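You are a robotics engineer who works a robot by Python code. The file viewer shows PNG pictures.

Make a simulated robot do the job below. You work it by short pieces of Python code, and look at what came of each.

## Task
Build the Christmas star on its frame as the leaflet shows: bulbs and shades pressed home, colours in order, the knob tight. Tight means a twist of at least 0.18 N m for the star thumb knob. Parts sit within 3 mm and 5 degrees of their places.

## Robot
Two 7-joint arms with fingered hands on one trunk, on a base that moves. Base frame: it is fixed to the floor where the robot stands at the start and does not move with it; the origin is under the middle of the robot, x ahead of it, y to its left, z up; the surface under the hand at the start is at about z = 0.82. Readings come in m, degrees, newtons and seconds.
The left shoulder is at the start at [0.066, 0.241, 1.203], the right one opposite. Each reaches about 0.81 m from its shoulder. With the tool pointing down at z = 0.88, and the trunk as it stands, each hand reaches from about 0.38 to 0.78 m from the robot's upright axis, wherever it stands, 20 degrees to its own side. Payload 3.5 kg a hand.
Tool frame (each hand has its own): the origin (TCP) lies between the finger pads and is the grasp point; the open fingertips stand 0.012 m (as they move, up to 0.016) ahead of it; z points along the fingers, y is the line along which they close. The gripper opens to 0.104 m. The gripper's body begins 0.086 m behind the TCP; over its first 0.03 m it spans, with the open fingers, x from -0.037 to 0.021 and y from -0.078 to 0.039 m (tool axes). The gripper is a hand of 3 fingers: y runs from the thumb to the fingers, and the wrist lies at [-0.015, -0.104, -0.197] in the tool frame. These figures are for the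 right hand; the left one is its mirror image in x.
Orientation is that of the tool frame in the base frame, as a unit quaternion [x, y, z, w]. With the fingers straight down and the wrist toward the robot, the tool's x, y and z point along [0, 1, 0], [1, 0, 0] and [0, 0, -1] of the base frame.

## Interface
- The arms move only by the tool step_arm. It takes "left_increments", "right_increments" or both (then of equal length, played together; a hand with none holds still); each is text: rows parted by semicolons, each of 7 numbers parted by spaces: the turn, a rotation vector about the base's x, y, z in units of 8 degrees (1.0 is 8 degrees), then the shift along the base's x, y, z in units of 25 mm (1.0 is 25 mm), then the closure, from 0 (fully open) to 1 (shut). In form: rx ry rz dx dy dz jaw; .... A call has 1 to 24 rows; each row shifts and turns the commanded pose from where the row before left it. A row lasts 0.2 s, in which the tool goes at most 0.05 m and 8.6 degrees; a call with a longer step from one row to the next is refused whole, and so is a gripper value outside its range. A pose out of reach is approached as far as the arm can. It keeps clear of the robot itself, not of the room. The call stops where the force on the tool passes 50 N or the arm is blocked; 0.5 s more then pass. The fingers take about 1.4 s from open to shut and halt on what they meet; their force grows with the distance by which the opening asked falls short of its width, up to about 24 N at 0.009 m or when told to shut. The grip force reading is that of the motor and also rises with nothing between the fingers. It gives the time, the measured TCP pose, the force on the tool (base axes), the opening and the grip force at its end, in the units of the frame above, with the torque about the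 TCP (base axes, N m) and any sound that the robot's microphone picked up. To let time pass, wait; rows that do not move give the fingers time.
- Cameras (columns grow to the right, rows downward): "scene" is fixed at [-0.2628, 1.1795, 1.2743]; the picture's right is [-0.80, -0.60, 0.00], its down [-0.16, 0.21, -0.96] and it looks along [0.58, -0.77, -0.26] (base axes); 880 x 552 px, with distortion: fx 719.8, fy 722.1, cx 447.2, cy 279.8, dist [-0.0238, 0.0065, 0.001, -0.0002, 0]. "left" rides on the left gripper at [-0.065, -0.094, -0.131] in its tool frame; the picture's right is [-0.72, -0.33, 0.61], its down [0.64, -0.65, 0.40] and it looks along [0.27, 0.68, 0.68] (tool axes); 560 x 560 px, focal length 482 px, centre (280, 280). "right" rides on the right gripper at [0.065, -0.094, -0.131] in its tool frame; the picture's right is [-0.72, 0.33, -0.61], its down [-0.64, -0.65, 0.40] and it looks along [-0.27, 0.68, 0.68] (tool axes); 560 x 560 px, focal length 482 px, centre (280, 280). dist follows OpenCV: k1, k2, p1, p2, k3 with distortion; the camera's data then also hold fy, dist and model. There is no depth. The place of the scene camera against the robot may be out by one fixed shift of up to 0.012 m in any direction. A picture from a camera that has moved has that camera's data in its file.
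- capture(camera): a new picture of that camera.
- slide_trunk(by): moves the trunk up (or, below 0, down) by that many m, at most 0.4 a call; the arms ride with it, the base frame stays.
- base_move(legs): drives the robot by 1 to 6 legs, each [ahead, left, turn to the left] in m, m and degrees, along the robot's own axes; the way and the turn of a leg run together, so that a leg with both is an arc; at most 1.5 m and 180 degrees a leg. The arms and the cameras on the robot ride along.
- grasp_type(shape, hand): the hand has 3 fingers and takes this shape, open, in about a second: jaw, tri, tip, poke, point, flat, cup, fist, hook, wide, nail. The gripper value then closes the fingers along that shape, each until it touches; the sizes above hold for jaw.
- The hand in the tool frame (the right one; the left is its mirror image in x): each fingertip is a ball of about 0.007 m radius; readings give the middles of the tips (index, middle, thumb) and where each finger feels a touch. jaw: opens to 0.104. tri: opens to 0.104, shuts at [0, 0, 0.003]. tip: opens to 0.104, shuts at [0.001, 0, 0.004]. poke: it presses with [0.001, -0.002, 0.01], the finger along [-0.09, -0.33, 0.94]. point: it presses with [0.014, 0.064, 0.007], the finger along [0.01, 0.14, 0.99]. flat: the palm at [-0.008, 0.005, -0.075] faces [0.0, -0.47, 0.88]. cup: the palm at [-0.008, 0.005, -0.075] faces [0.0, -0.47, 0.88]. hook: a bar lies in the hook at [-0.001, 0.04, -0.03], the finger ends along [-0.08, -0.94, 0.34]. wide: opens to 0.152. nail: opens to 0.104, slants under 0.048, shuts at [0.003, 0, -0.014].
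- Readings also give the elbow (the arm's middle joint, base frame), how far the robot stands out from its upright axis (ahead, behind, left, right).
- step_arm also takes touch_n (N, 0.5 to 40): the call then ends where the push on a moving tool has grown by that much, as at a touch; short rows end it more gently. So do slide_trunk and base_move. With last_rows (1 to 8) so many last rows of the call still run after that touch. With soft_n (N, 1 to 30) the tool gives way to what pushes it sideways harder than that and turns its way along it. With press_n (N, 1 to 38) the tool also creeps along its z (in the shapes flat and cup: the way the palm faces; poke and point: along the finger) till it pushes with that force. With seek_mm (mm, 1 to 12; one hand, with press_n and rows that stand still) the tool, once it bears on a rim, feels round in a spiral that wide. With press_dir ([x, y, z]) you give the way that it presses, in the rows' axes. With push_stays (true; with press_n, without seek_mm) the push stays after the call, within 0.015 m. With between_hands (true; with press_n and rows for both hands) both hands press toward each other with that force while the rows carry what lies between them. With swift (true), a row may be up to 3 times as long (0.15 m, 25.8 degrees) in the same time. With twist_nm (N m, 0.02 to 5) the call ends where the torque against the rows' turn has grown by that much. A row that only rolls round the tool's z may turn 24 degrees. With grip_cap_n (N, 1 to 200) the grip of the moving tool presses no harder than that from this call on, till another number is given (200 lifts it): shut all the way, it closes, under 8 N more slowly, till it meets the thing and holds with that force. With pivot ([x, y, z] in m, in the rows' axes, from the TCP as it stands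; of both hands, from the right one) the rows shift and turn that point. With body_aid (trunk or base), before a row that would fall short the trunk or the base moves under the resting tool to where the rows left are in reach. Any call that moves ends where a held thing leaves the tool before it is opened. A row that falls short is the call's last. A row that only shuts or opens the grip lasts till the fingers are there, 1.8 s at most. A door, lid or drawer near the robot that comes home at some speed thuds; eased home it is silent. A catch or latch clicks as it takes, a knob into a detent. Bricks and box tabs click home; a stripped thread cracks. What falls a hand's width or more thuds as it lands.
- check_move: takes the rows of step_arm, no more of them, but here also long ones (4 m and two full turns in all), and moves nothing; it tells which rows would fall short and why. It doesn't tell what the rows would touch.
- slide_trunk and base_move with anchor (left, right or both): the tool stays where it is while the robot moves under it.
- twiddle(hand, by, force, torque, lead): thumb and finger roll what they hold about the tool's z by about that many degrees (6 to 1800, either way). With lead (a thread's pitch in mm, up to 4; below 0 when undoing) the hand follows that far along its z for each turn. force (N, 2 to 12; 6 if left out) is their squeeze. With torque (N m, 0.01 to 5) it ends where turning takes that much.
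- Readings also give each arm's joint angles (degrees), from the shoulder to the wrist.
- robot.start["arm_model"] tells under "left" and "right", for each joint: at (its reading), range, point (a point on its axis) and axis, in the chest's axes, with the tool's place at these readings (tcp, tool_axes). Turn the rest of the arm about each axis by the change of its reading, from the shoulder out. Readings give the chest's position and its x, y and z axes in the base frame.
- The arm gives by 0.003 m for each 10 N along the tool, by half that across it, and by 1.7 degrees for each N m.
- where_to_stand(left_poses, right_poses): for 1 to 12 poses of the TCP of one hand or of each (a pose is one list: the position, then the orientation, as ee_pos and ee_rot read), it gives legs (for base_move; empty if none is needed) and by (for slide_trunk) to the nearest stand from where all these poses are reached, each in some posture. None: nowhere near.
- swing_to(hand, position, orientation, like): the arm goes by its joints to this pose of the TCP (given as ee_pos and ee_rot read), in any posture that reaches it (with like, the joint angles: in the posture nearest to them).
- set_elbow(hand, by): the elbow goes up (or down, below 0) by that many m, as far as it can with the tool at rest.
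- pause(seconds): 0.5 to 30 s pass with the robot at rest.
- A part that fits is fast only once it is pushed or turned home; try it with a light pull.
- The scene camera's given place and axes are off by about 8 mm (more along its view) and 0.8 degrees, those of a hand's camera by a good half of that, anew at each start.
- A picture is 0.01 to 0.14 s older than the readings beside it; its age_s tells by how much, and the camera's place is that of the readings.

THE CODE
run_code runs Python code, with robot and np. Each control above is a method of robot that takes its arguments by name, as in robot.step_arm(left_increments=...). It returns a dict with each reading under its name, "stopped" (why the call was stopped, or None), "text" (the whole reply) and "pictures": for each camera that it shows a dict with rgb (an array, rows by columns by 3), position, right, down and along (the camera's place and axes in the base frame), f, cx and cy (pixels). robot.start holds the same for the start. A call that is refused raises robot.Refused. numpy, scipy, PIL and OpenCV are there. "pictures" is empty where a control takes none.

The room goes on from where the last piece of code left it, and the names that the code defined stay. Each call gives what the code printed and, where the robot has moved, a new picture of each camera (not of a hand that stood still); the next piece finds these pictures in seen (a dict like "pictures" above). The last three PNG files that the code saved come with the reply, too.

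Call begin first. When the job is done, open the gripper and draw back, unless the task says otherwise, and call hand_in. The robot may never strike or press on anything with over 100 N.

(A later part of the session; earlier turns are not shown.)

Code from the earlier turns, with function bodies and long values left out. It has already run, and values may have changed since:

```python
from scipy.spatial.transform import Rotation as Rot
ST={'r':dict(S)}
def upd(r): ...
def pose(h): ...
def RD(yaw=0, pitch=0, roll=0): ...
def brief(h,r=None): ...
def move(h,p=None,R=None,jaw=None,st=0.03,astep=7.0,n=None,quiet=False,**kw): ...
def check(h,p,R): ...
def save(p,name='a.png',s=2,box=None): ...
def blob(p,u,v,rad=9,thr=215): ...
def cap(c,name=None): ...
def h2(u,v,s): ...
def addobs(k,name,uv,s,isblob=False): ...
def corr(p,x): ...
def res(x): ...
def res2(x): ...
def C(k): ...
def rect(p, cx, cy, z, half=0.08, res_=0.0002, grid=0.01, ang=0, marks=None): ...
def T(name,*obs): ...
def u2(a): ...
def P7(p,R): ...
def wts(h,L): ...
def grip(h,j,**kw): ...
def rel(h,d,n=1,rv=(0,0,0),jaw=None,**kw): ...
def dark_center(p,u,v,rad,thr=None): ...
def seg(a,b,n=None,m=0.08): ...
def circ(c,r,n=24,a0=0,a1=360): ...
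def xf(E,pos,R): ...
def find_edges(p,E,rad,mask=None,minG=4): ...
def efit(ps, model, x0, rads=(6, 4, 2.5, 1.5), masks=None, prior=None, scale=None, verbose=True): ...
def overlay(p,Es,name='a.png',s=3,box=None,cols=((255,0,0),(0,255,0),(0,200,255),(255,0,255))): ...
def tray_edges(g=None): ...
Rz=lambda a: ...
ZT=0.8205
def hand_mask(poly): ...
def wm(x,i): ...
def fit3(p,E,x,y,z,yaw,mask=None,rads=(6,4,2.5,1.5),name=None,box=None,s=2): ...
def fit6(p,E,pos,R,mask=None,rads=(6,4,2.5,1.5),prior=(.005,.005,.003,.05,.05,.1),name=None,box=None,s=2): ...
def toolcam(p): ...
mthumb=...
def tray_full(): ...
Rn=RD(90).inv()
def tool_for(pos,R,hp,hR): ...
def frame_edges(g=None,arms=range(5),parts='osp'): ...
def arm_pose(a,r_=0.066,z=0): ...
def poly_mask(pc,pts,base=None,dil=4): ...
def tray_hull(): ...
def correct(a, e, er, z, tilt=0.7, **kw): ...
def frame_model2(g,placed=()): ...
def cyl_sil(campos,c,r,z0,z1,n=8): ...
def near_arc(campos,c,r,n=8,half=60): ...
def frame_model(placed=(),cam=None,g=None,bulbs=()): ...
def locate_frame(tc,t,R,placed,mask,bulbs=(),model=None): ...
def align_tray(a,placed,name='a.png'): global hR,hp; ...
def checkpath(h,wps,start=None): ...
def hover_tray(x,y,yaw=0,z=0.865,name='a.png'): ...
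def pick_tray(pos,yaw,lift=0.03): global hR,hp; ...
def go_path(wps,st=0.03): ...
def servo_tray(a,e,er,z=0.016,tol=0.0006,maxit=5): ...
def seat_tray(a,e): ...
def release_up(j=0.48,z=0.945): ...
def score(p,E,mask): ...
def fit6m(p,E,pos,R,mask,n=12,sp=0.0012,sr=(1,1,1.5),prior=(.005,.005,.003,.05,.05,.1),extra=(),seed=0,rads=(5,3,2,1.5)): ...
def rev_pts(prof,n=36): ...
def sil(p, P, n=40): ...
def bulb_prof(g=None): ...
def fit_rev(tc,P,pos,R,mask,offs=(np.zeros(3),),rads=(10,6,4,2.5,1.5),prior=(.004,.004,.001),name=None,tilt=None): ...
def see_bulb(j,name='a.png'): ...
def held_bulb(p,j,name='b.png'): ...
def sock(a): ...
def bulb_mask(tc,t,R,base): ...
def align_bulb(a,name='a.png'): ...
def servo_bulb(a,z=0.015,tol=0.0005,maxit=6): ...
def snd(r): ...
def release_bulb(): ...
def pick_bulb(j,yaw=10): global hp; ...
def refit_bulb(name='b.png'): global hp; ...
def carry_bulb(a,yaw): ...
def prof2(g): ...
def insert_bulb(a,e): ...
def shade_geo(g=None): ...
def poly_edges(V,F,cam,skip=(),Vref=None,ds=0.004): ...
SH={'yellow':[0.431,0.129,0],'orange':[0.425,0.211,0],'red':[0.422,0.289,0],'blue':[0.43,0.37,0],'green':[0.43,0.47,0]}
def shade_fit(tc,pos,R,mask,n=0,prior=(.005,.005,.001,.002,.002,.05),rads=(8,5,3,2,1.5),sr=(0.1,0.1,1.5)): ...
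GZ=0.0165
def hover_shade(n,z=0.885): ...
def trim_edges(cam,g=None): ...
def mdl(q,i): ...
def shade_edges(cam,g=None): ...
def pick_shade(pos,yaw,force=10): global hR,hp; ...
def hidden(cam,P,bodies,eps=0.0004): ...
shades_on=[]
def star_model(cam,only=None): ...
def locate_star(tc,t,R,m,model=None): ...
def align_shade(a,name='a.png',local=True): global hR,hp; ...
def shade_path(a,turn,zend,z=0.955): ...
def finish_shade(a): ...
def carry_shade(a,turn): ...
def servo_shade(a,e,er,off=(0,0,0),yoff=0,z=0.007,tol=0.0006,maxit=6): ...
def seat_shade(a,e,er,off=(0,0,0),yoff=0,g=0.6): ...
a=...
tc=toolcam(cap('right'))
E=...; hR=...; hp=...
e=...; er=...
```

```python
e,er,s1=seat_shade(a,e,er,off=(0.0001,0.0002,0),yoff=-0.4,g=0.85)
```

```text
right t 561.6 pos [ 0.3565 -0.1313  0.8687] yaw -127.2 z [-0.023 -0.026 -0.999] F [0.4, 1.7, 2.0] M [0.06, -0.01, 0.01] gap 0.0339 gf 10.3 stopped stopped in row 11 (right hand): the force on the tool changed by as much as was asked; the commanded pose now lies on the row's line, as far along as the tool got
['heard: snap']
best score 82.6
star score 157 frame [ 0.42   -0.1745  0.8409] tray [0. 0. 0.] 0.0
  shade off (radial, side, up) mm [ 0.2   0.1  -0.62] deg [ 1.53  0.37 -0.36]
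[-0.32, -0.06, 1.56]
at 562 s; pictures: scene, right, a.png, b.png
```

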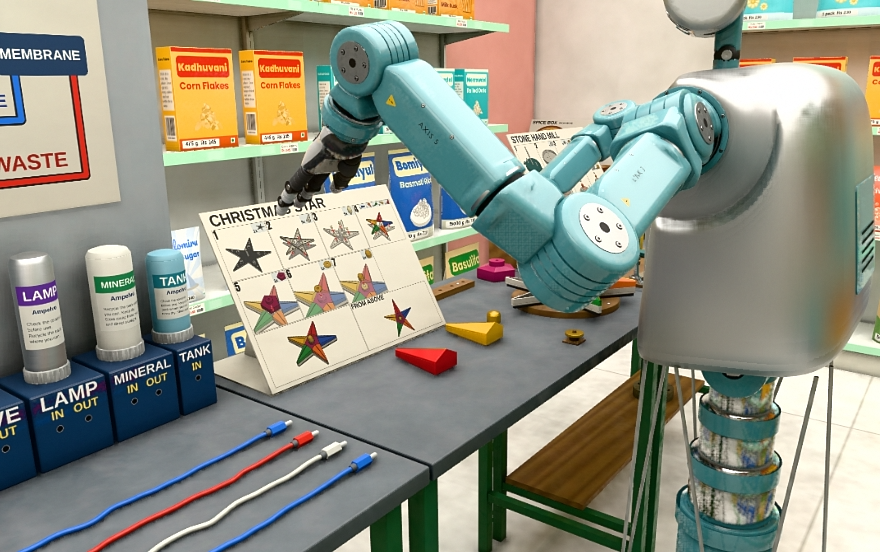

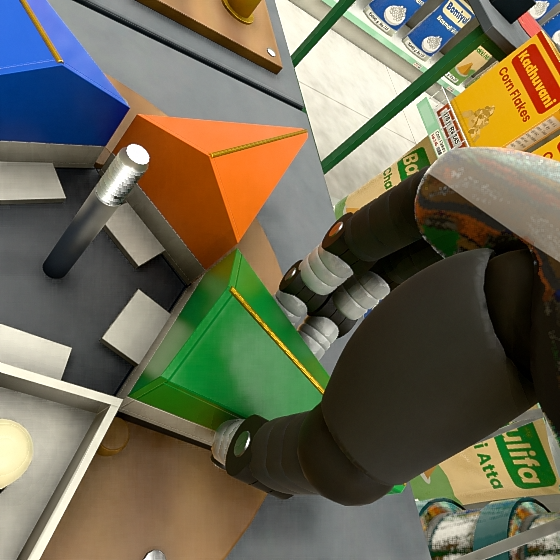

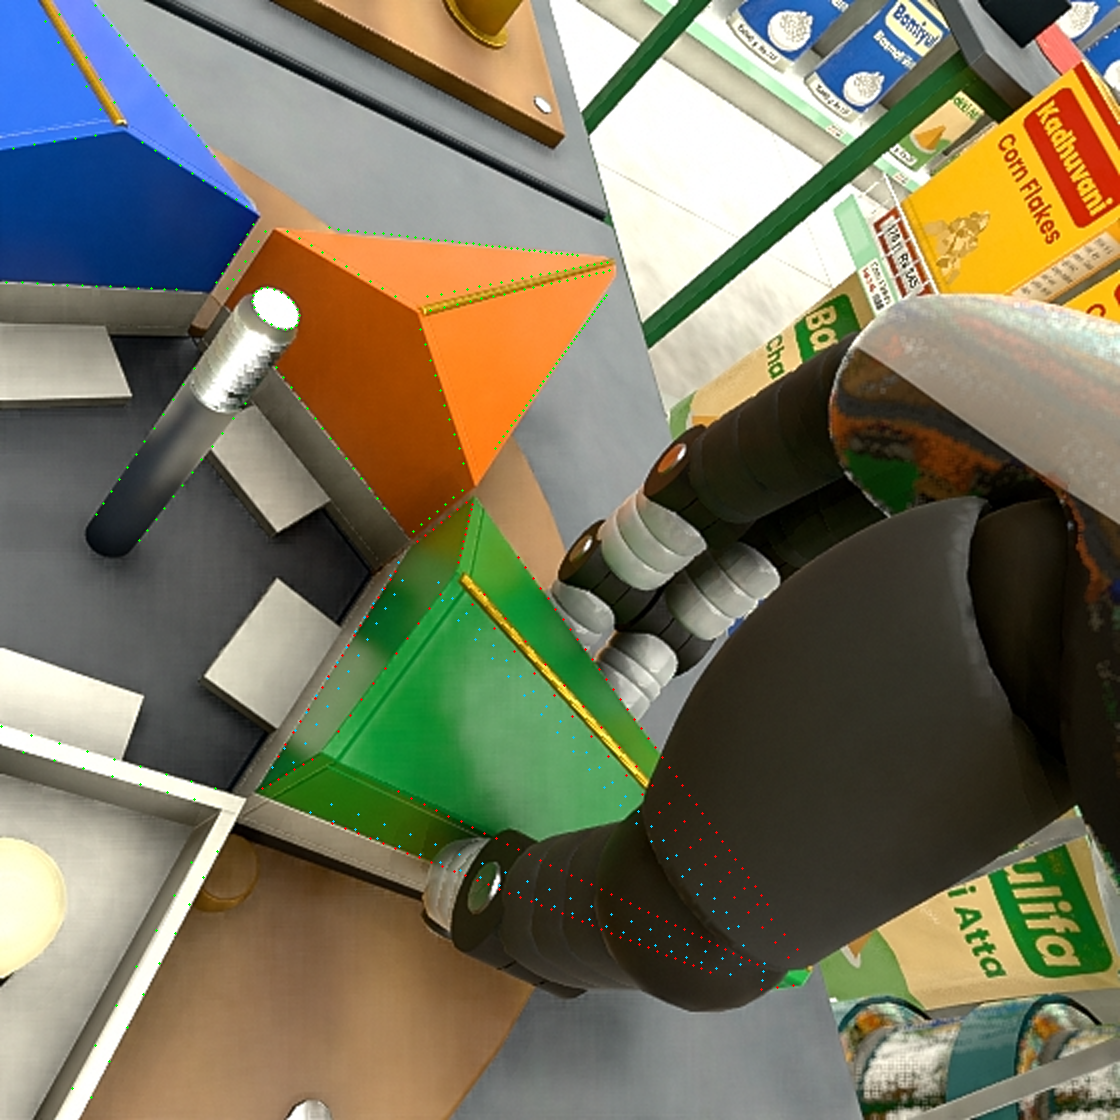

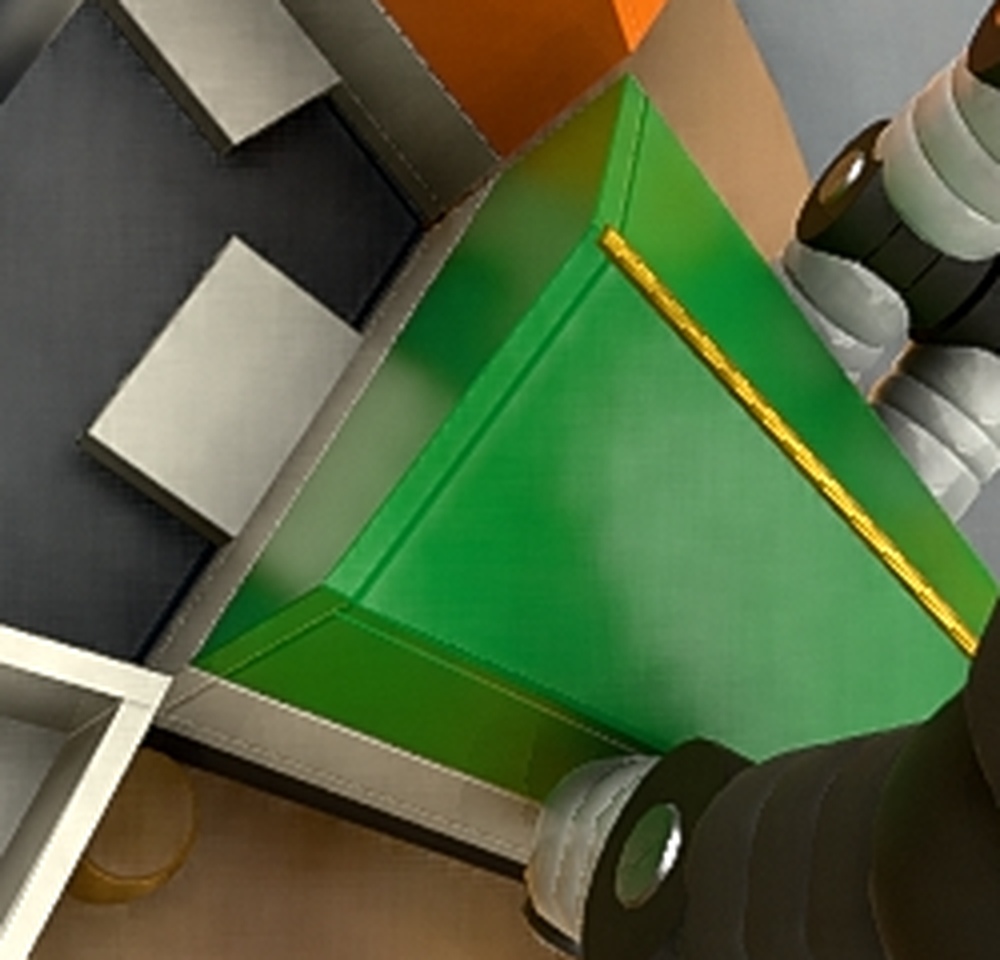

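```python
finish_shade(a)
t,R=pose('right'); go_path([((t+np.array([0.42,-0.02,0.955]))/2,Rz(-72)*R),([0.42,-0.02,0.955],RD(90))])
brief('right'); print(shades_on)
```

```text
right t 564.1 pos [ 0.3574 -0.131   0.8683] yaw -127.1 z [-0.021 -0.025 -0.999] F [0.2, -0.2, 3.0] M [0.04, -0.03, 0.04] gap 0.0343 gf 10.5 stopped stopped in row 8 (right hand): the force on the tool changed by as much as was asked; the commanded pose now lies on the row's line, as far along as the tool got
[]
[]
[]
right t 573.2 pos [ 0.4225 -0.0203  0.9547] yaw 90.2 z [ 0.002  0.004 -1.   ] F [-0.3, -0.6, -0.4] M [0.01, 0.02, 0.01] gap 0.052 gf 0.1 stopped None
[115.4, 29.1, -123.3, 107.6, 122.6, -29.0, -36.0] [0.3313, -0.3528, 1.279]
right t 573.2 pos [ 0.4225 -0.0203  0.9547] yaw 90.2 z [ 0.002  0.004 -1.   ] F [-0.3, -0.6, -0.4] M [0.01, 0.02, 0.01] gap 0.052 gf 0.1 stopped None
[-72, -144, 144]
at 573 s; pictures: scene, right
```

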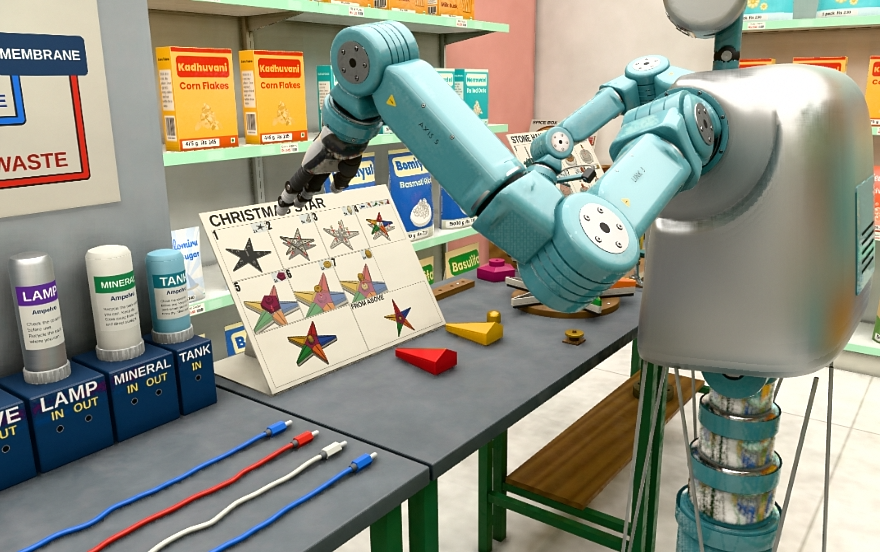

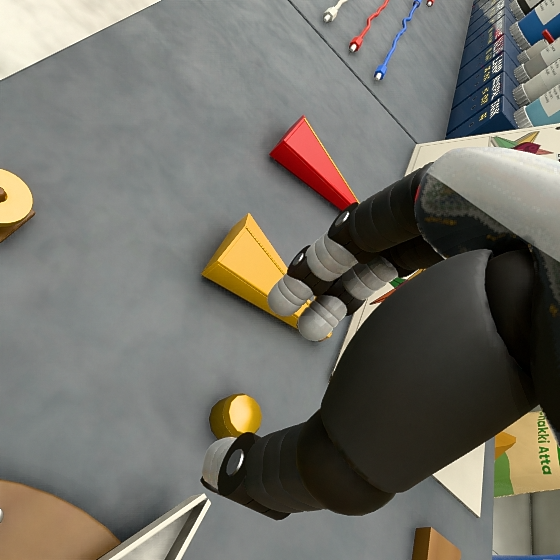

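```python
pos,yaw=hover_shade('yellow')
```

```text
[8, 16, 24] every row is in reach
right t 575.9 pos [0.4404 0.1297 0.8869] yaw 90.2 z [-0.002 -0.    -1.   ] F [-0.5, 0.3, 0.4] M [-0.01, 0.02, 0.0] gap 0.0593 gf 0.1 stopped None
[101.9, 1.0, -119.8, 80.4, 120.5, -27.0, -29.9] [0.3657, -0.2092, 1.2099]
best score 114.0
yellow [0.4287 0.1295 0.8207] [-0.0089 -0.1131  0.1461]
at 576 s; pictures: scene, right, a.png
```

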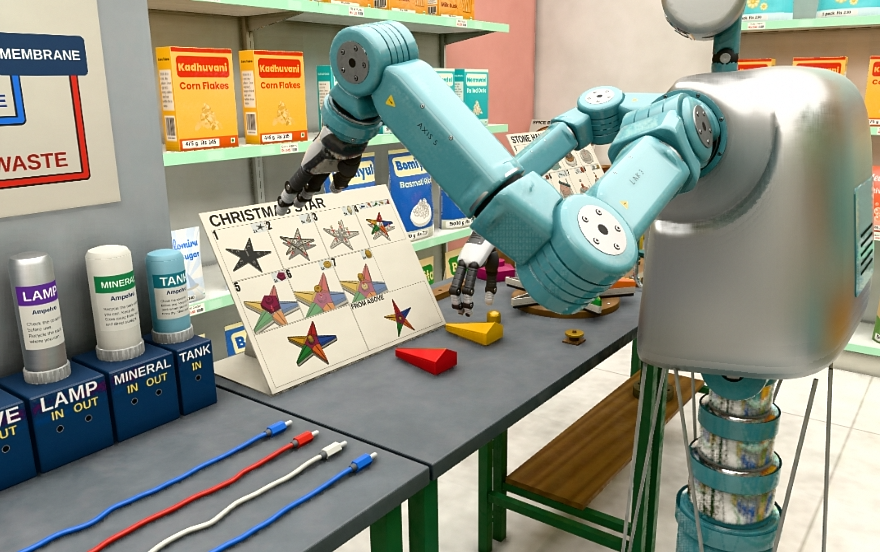

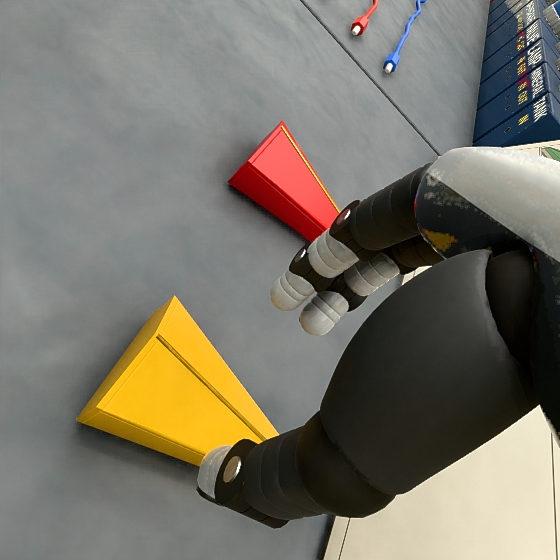

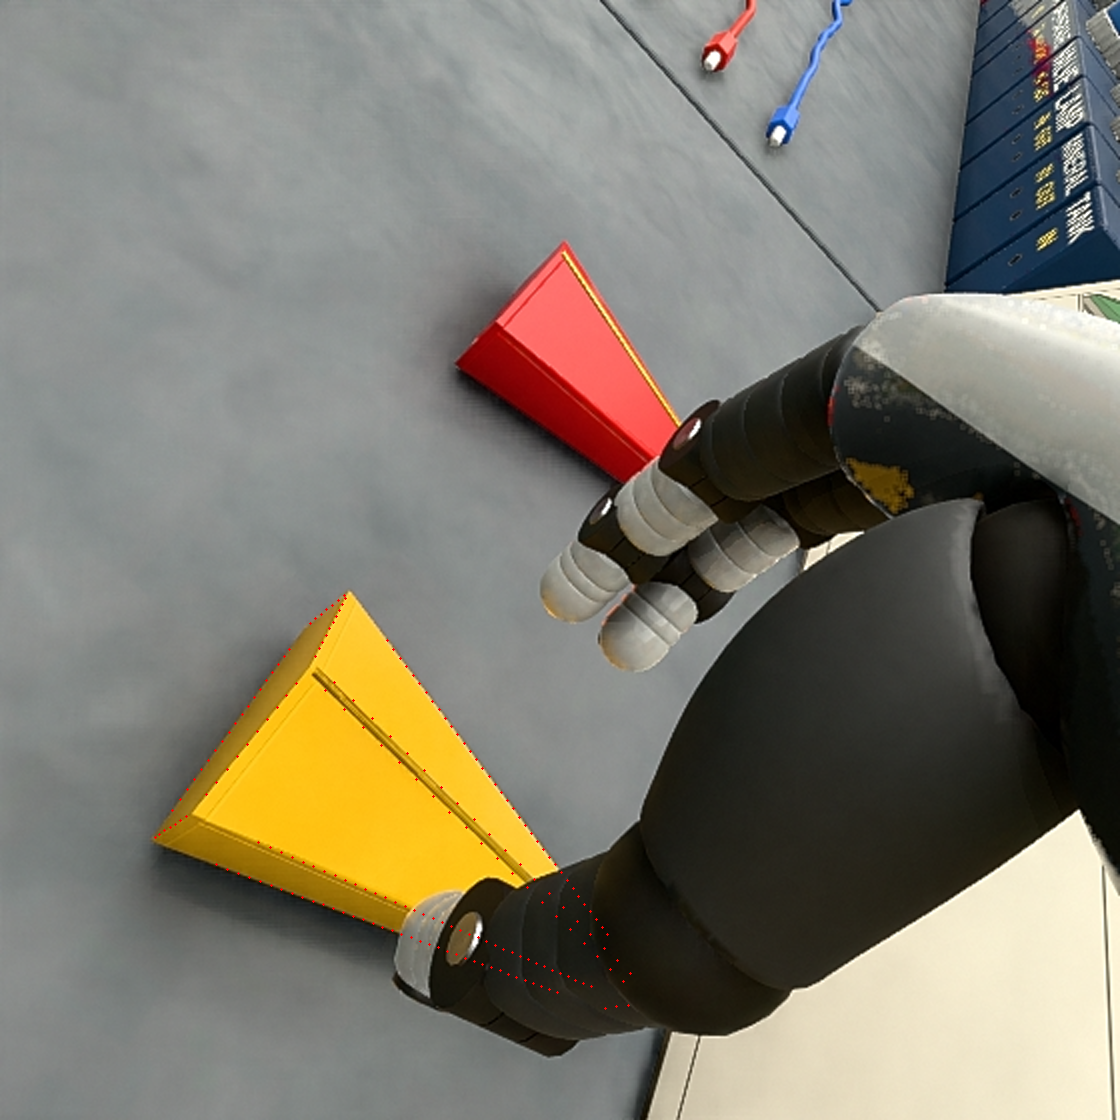

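```python
ok=pick_shade(pos,yaw)
```

```text
right t 579.6 pos [0.4394 0.1302 0.8348] yaw 90.2 z [ 0.006 -0.006 -1.   ] F [0.4, 0.2, -0.7] M [0.04, 0.03, 0.0] gap 0.0593 gf 0.1 stopped None
right t 583.7 pos [0.4403 0.1313 0.8758] yaw 90.2 z [ 0.006 -0.006 -1.   ] F [0.0, 0.1, -1.1] M [-0.03, 0.03, 0.03] gap 0.0342 gf 9.4 stopped None
[[0.0072, 0.019, 0.0038], [-0.0099, 0.0146, 0.004], [0.001, -0.0228, 0.0035]]
best score 85.6
in hand [ 0.0109 -0.0022  0.0141] [ 0.2451 -0.317   0.5381]
at 584 s; pictures: scene, right, b.png
```

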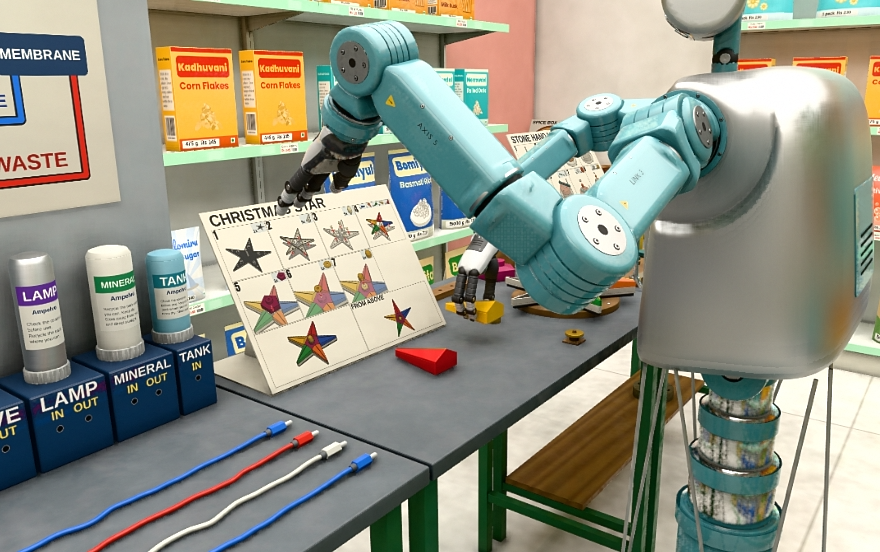

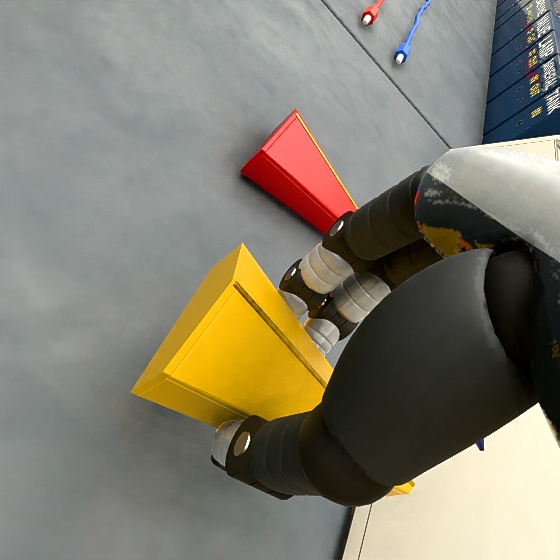

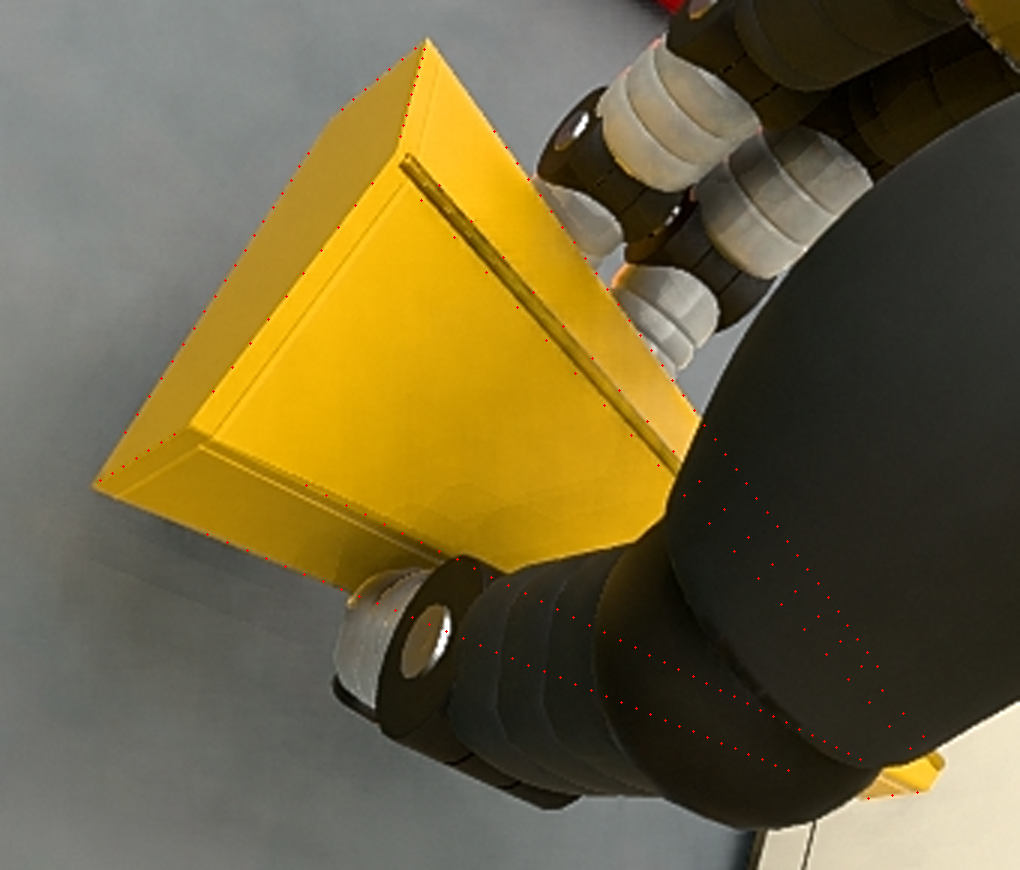

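```python
a=72; e,er=carry_shade(a,72)
```

```text
right t 586.3 pos [ 0.418  -0.0192  0.9558] yaw 89.7 z [ 0.002  0.002 -1.   ] F [-0.2, 0.1, 1.2] M [0.01, 0.01, -0.01] gap 0.0342 gf 9.7 stopped None
[112.8, 30.9, -118.6, 108.8, 115.7, -32.1, -29.9] [0.332, -0.3587, 1.2603]
[8, 16, 24] every row is in reach
right t 590.3 pos [ 0.4392 -0.0996  0.8928] yaw 161.2 z [ 0.004 -0.012 -1.   ] F [0.0, 0.5, -0.2] M [0.03, 0.0, -0.01] gap 0.0337 gf 10.0 stopped None
[93.1, 20.4, -105.8, 71.9, 125.6, -87.5, -115.6] [0.3548, -0.3071, 1.1762]
best score 83.2
star score 225 frame [ 0.4186 -0.1736  0.8393] tray [0.13 0.19 0.  ] -0.26
  shade off (radial, side, up) mm [ 0.18  0.88 29.61] deg [-1.35  1.06  0.82]
at 591 s; pictures: scene, right, a.png
```

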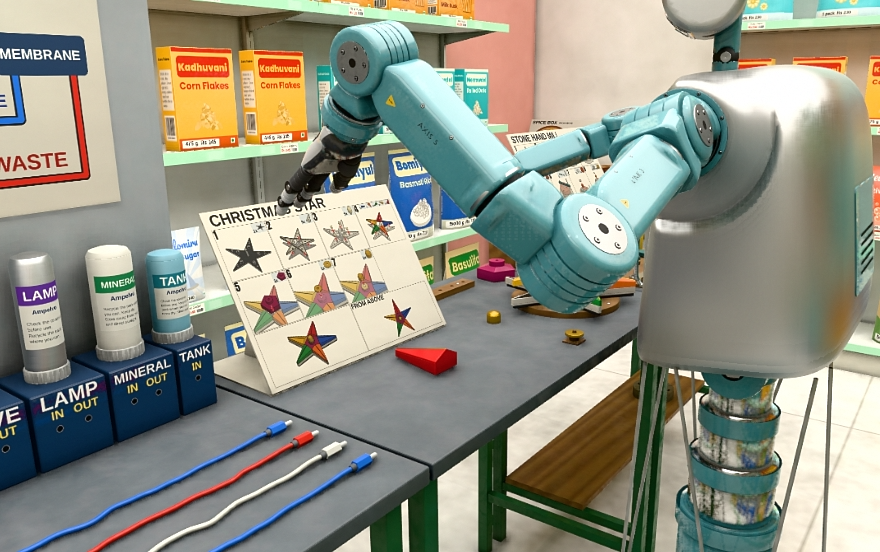

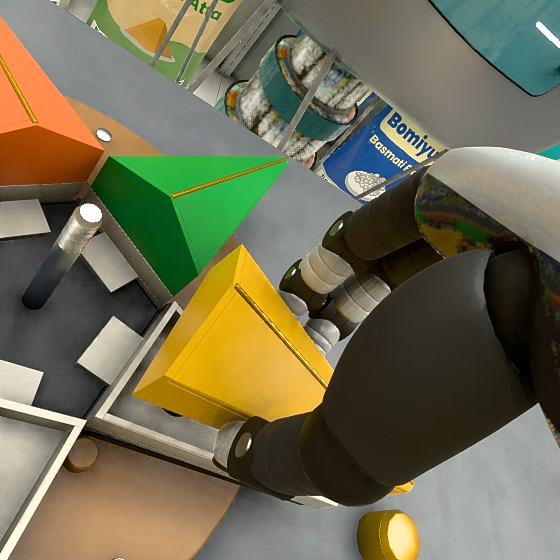

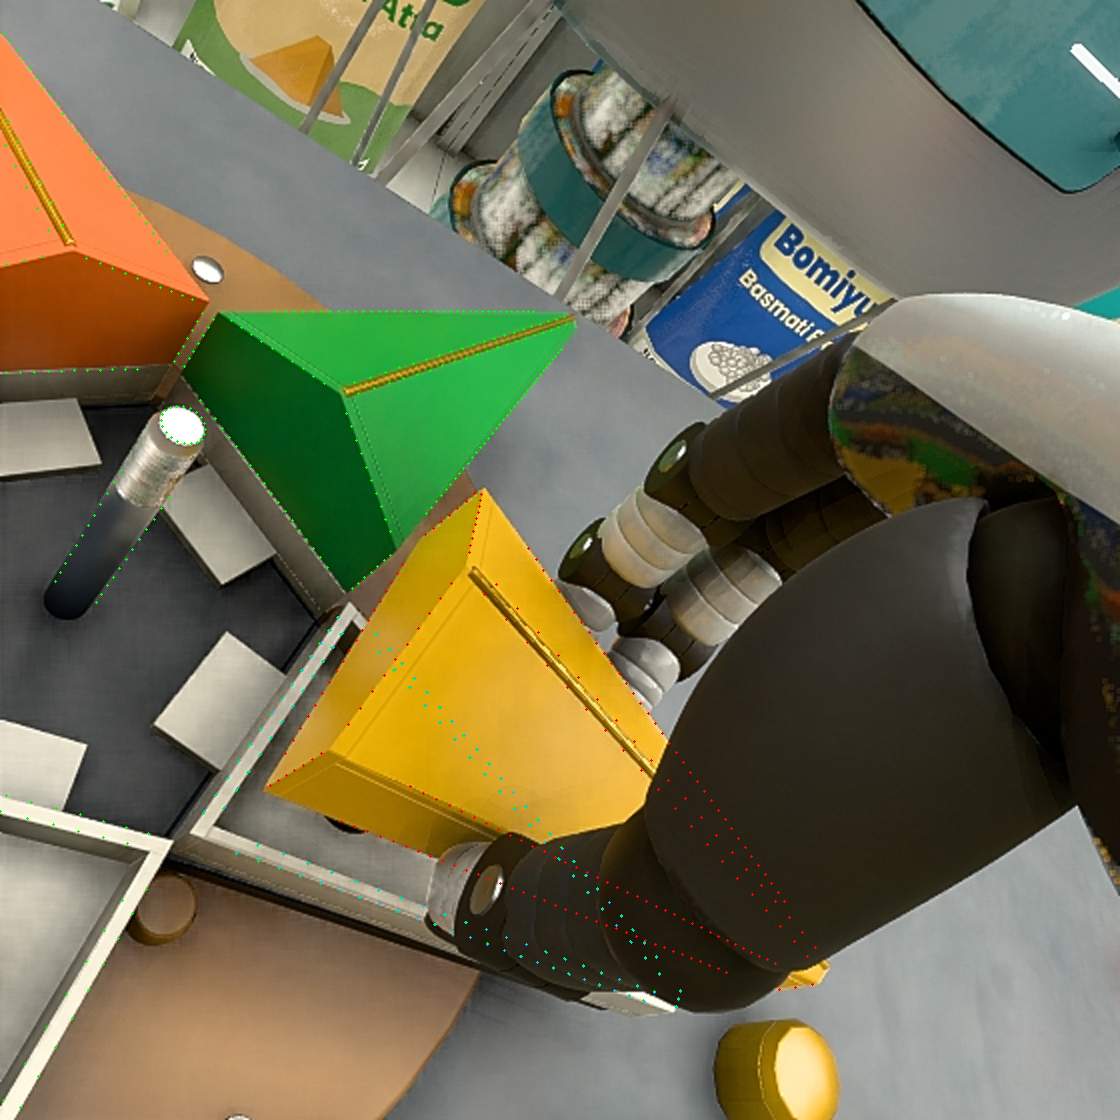

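```python
e,er=servo_shade(a,e,er,tol=0.0008,maxit=3)
```

```text
best score 82.4
star score 174 frame [ 0.4205 -0.1745  0.8404] tray [-0.05  0.21  0.  ] -0.18
  shade off (radial, side, up) mm [-1.58  0.68  6.1 ] deg [ 1.23  0.22 -0.49]
best score 84.6
star score 183 frame [ 0.4198 -0.1746  0.8404] tray [-0.06  0.22  0.  ] -0.1
  shade off (radial, side, up) mm [-0.44 -1.34  7.11] deg [ 0.48 -0.1  -0.15]
best score 81.2
star score 186 frame [ 0.4193 -0.1748  0.8403] tray [0.1  0.18 0.  ] -0.15
  shade off (radial, side, up) mm [ 0.09 -0.3   7.59] deg [-0.61 -0.31  1.33]
at 595 s; pictures: scene, right, a.png
```

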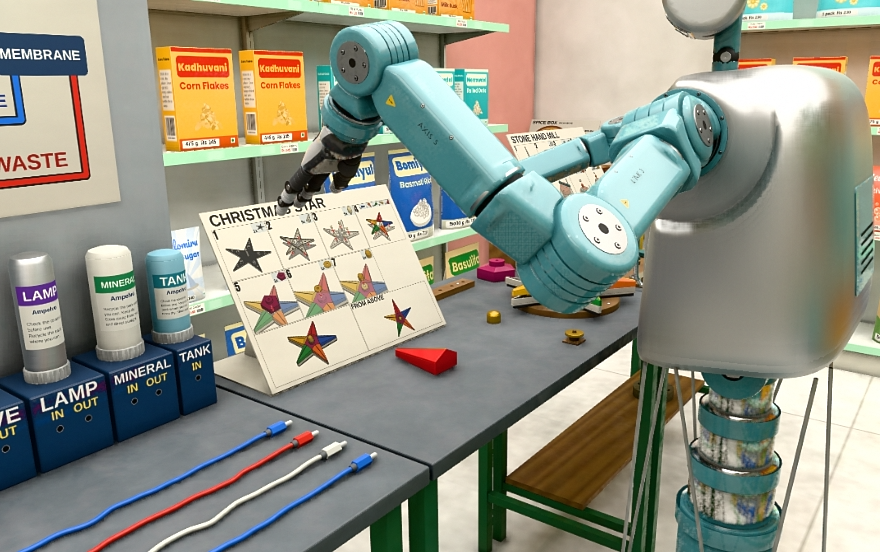

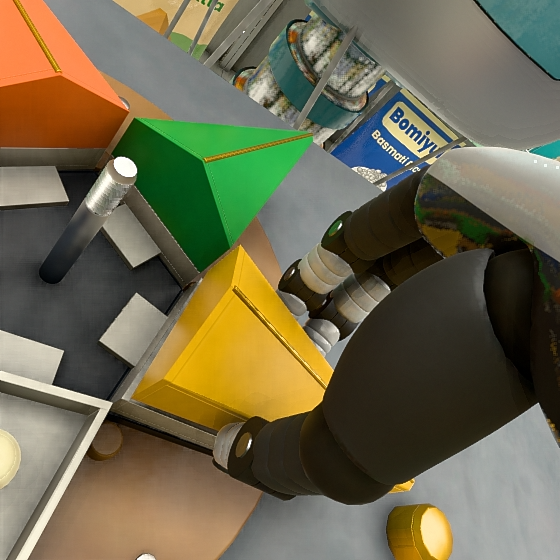

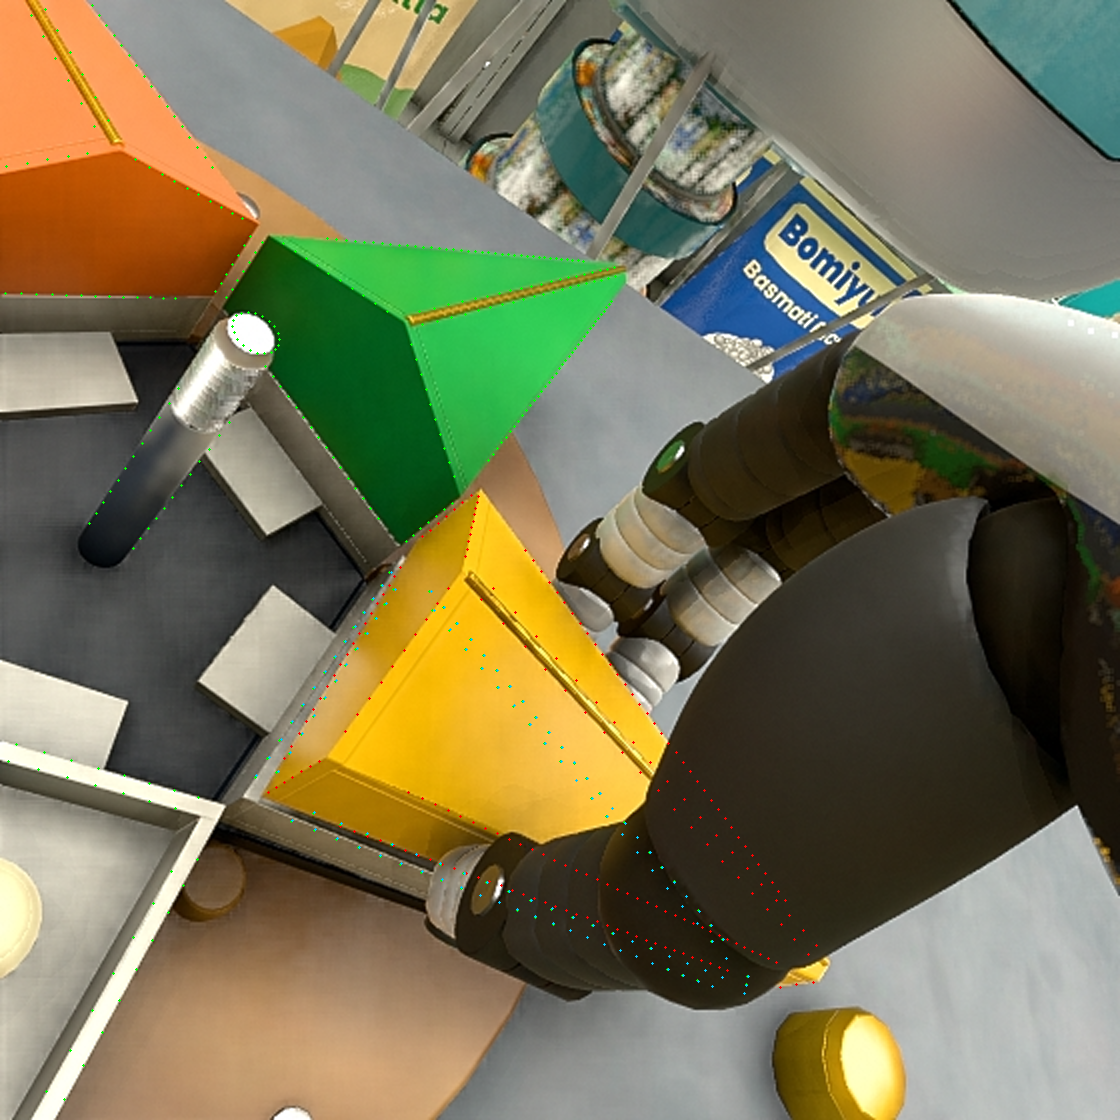

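```python
e,er,s1=seat_shade(a,e,er,g=0.7)
```

```text
right t 598.0 pos [ 0.4404 -0.0996  0.8651] yaw 160.5 z [ 0.003 -0.    -1.   ] F [-1.0, 0.0, 0.3] M [0.01, -0.03, 0.05] gap 0.0325 gf 9.6 stopped stopped in row 11 (right hand): the force on the tool changed by as much as was asked; the commanded pose now lies on the row's line, as far along as the tool got
['heard: snap']
best score 72.7
star score 176 frame [ 0.4197 -0.1743  0.8408] tray [0. 0. 0.] 0.0
  shade off (radial, side, up) mm [ 0.4   1.07 -0.12] deg [ 0.26 -0.4  -0.15]
[-0.16, -0.25, 0.91]
at 598 s; pictures: scene, right, a.png, b.png
```

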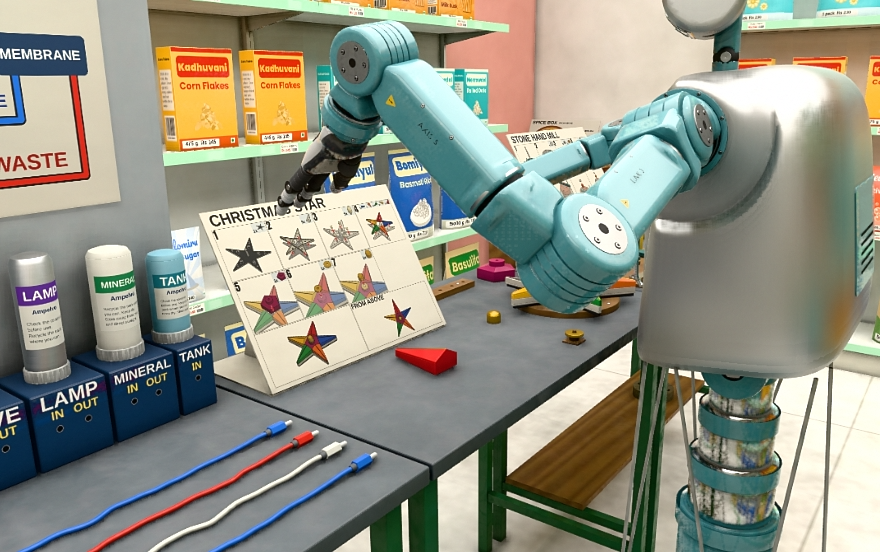

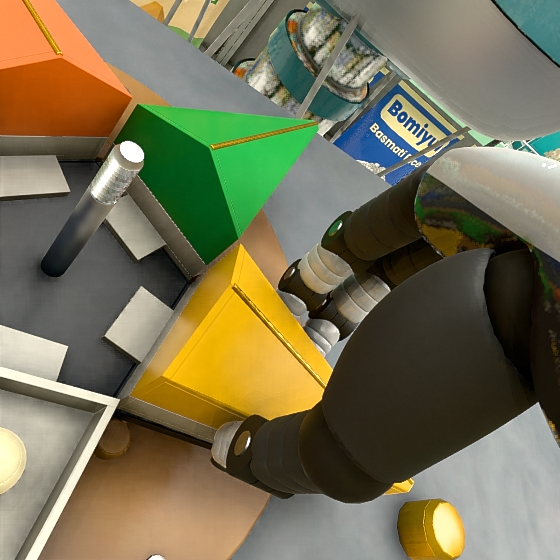

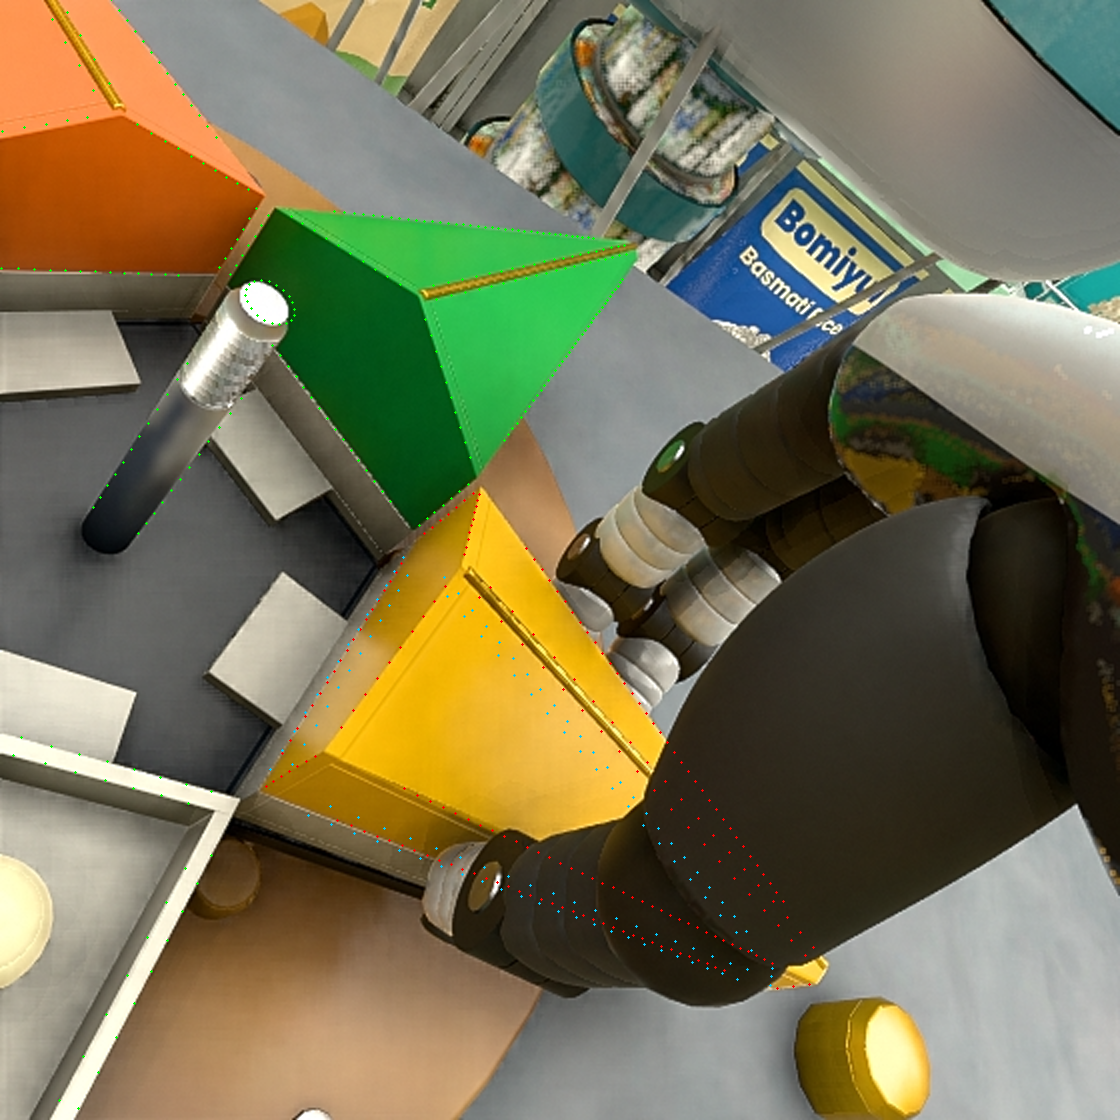

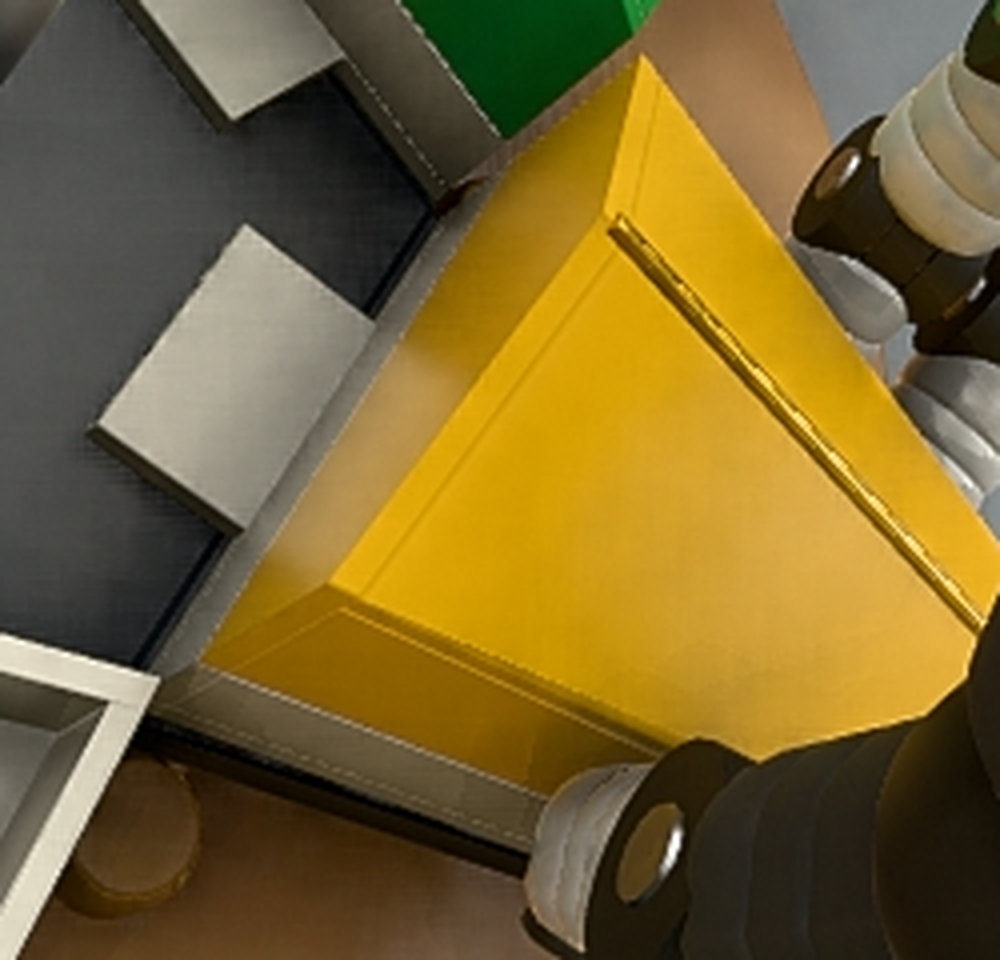

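```python
finish_shade(a)
t,R=pose('right'); go_path([([0.42,-0.02,0.955],RD(90))])
x_,y_,yaw=SH['red']; g=np.array([x_,y_,0])+0.0102*u2(yaw)
print(checkpath('right',[(g+[0,0,0.93],RD(90+yaw)),(g+[0,0,0.885],RD(90+yaw)),(g+[0,0,ZT+GZ],RD(90+yaw))]))
print({k:v for k,v in ST['r'].items() if 'base' in k})
```

```text
right t 600.4 pos [ 0.4408 -0.0999  0.865 ] yaw 160.5 z [ 0.003 -0.    -1.   ] F [-0.4, 0.9, 2.6] M [-0.03, -0.01, 0.04] gap 0.0323 gf 10.2 stopped stopped in row 7 (right hand): the force on the tool changed by as much as was asked; the commanded pose now lies on the row's line, as far along as the tool got
[]
[]
[]
right t 606.5 pos [ 0.4223 -0.019   0.9549] yaw 89.5 z [-0.006  0.002 -1.   ] F [0.4, -0.1, -0.6] M [0.01, -0.02, 0.01] gap 0.0533 gf 0.1 stopped None
[108.1, 32.2, -114.0, 107.2, 112.2, -35.6, -29.0] [0.3314, -0.3661, 1.2458]
[8, 16, 24] right hand would fall short: row 8, 11, 14, 18, 20, 22 (row 8: joint 2 at its end (1 is at the shoulder); short by 0.013 m and 0.0 degrees; the last pose is in reach with the trunk moved by -0.1 m; with body_aid the robot looks for a place from which the rows are in reach)
{}
at 606 s; pictures: scene, right
```

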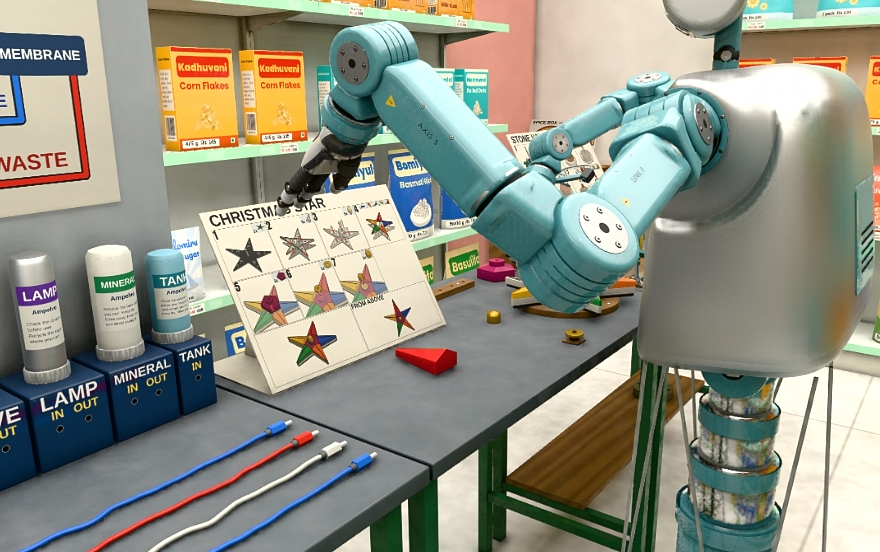

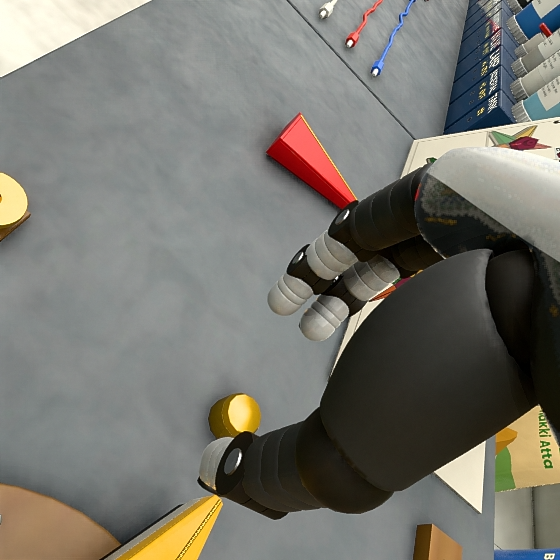

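```python
r=upd(robot.base_move(legs=[[0,0.15,0]])); print(r['text'][:600]); brief('right')
pos,yaw=hover_shade('red')
```

```text
t: 608.2
left_ee_pos: [0.3427, 0.7322, 1.1006]
left_ee_rot: [0.767, 0.641, -0.002, 0.002]
left_wrist_force: [0.2, 0.4, 0.0]
left_moment: [0.01, 0.01, 0.02]
left_finger_gap: 0.0
left_grasp_force: 0.0
left_shape: flat
left_fingertips: [[-0.012, 0.098, -0.0257], [0.0112, 0.105, -0.0189], [-0.04, 0.0566, -0.047]]
left_joint angles: [-12.8, 66.3, 64.4, 103.3, 85.0, -99.0, -15.2]
left_elbow: [0.0463, 0.7002, 1.1101]
right_ee_pos: [0.423, 0.1391, 0.9552]
right_ee_rot: [0.003, 1.0, 0.002, -0.003]
right_wrist_force: [-0.3, -0.6, 0.4]
right_moment: [-0.01, -0.02, 0.0]
right_finger_gap: 0.0533
right_gras
right t 608.2 pos [0.423  0.1391 0.9552] yaw 89.7 z [-0.006  0.004 -1.   ] F [-0.3, -0.6, 0.4] M [-0.01, -0.02, 0.0] gap 0.0533 gf 0.1 stopped None
[8, 16, 24] every row is in reach
right t 610.8 pos [0.431  0.2871 0.8856] yaw 90.1 z [-0.002  0.004 -1.   ] F [-0.5, -0.1, 0.5] M [-0.03, 0.01, 0.02] gap 0.0609 gf 0.0 stopped None
[98.0, 3.3, -114.9, 82.7, 109.3, -29.6, -22.9] [0.3674, -0.0609, 1.1963]
best score 106.3
red [0.4179 0.2887 0.8188] [-0.8776  0.13   -1.3144]
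at 611 s; pictures: scene, right, left, a.png
```

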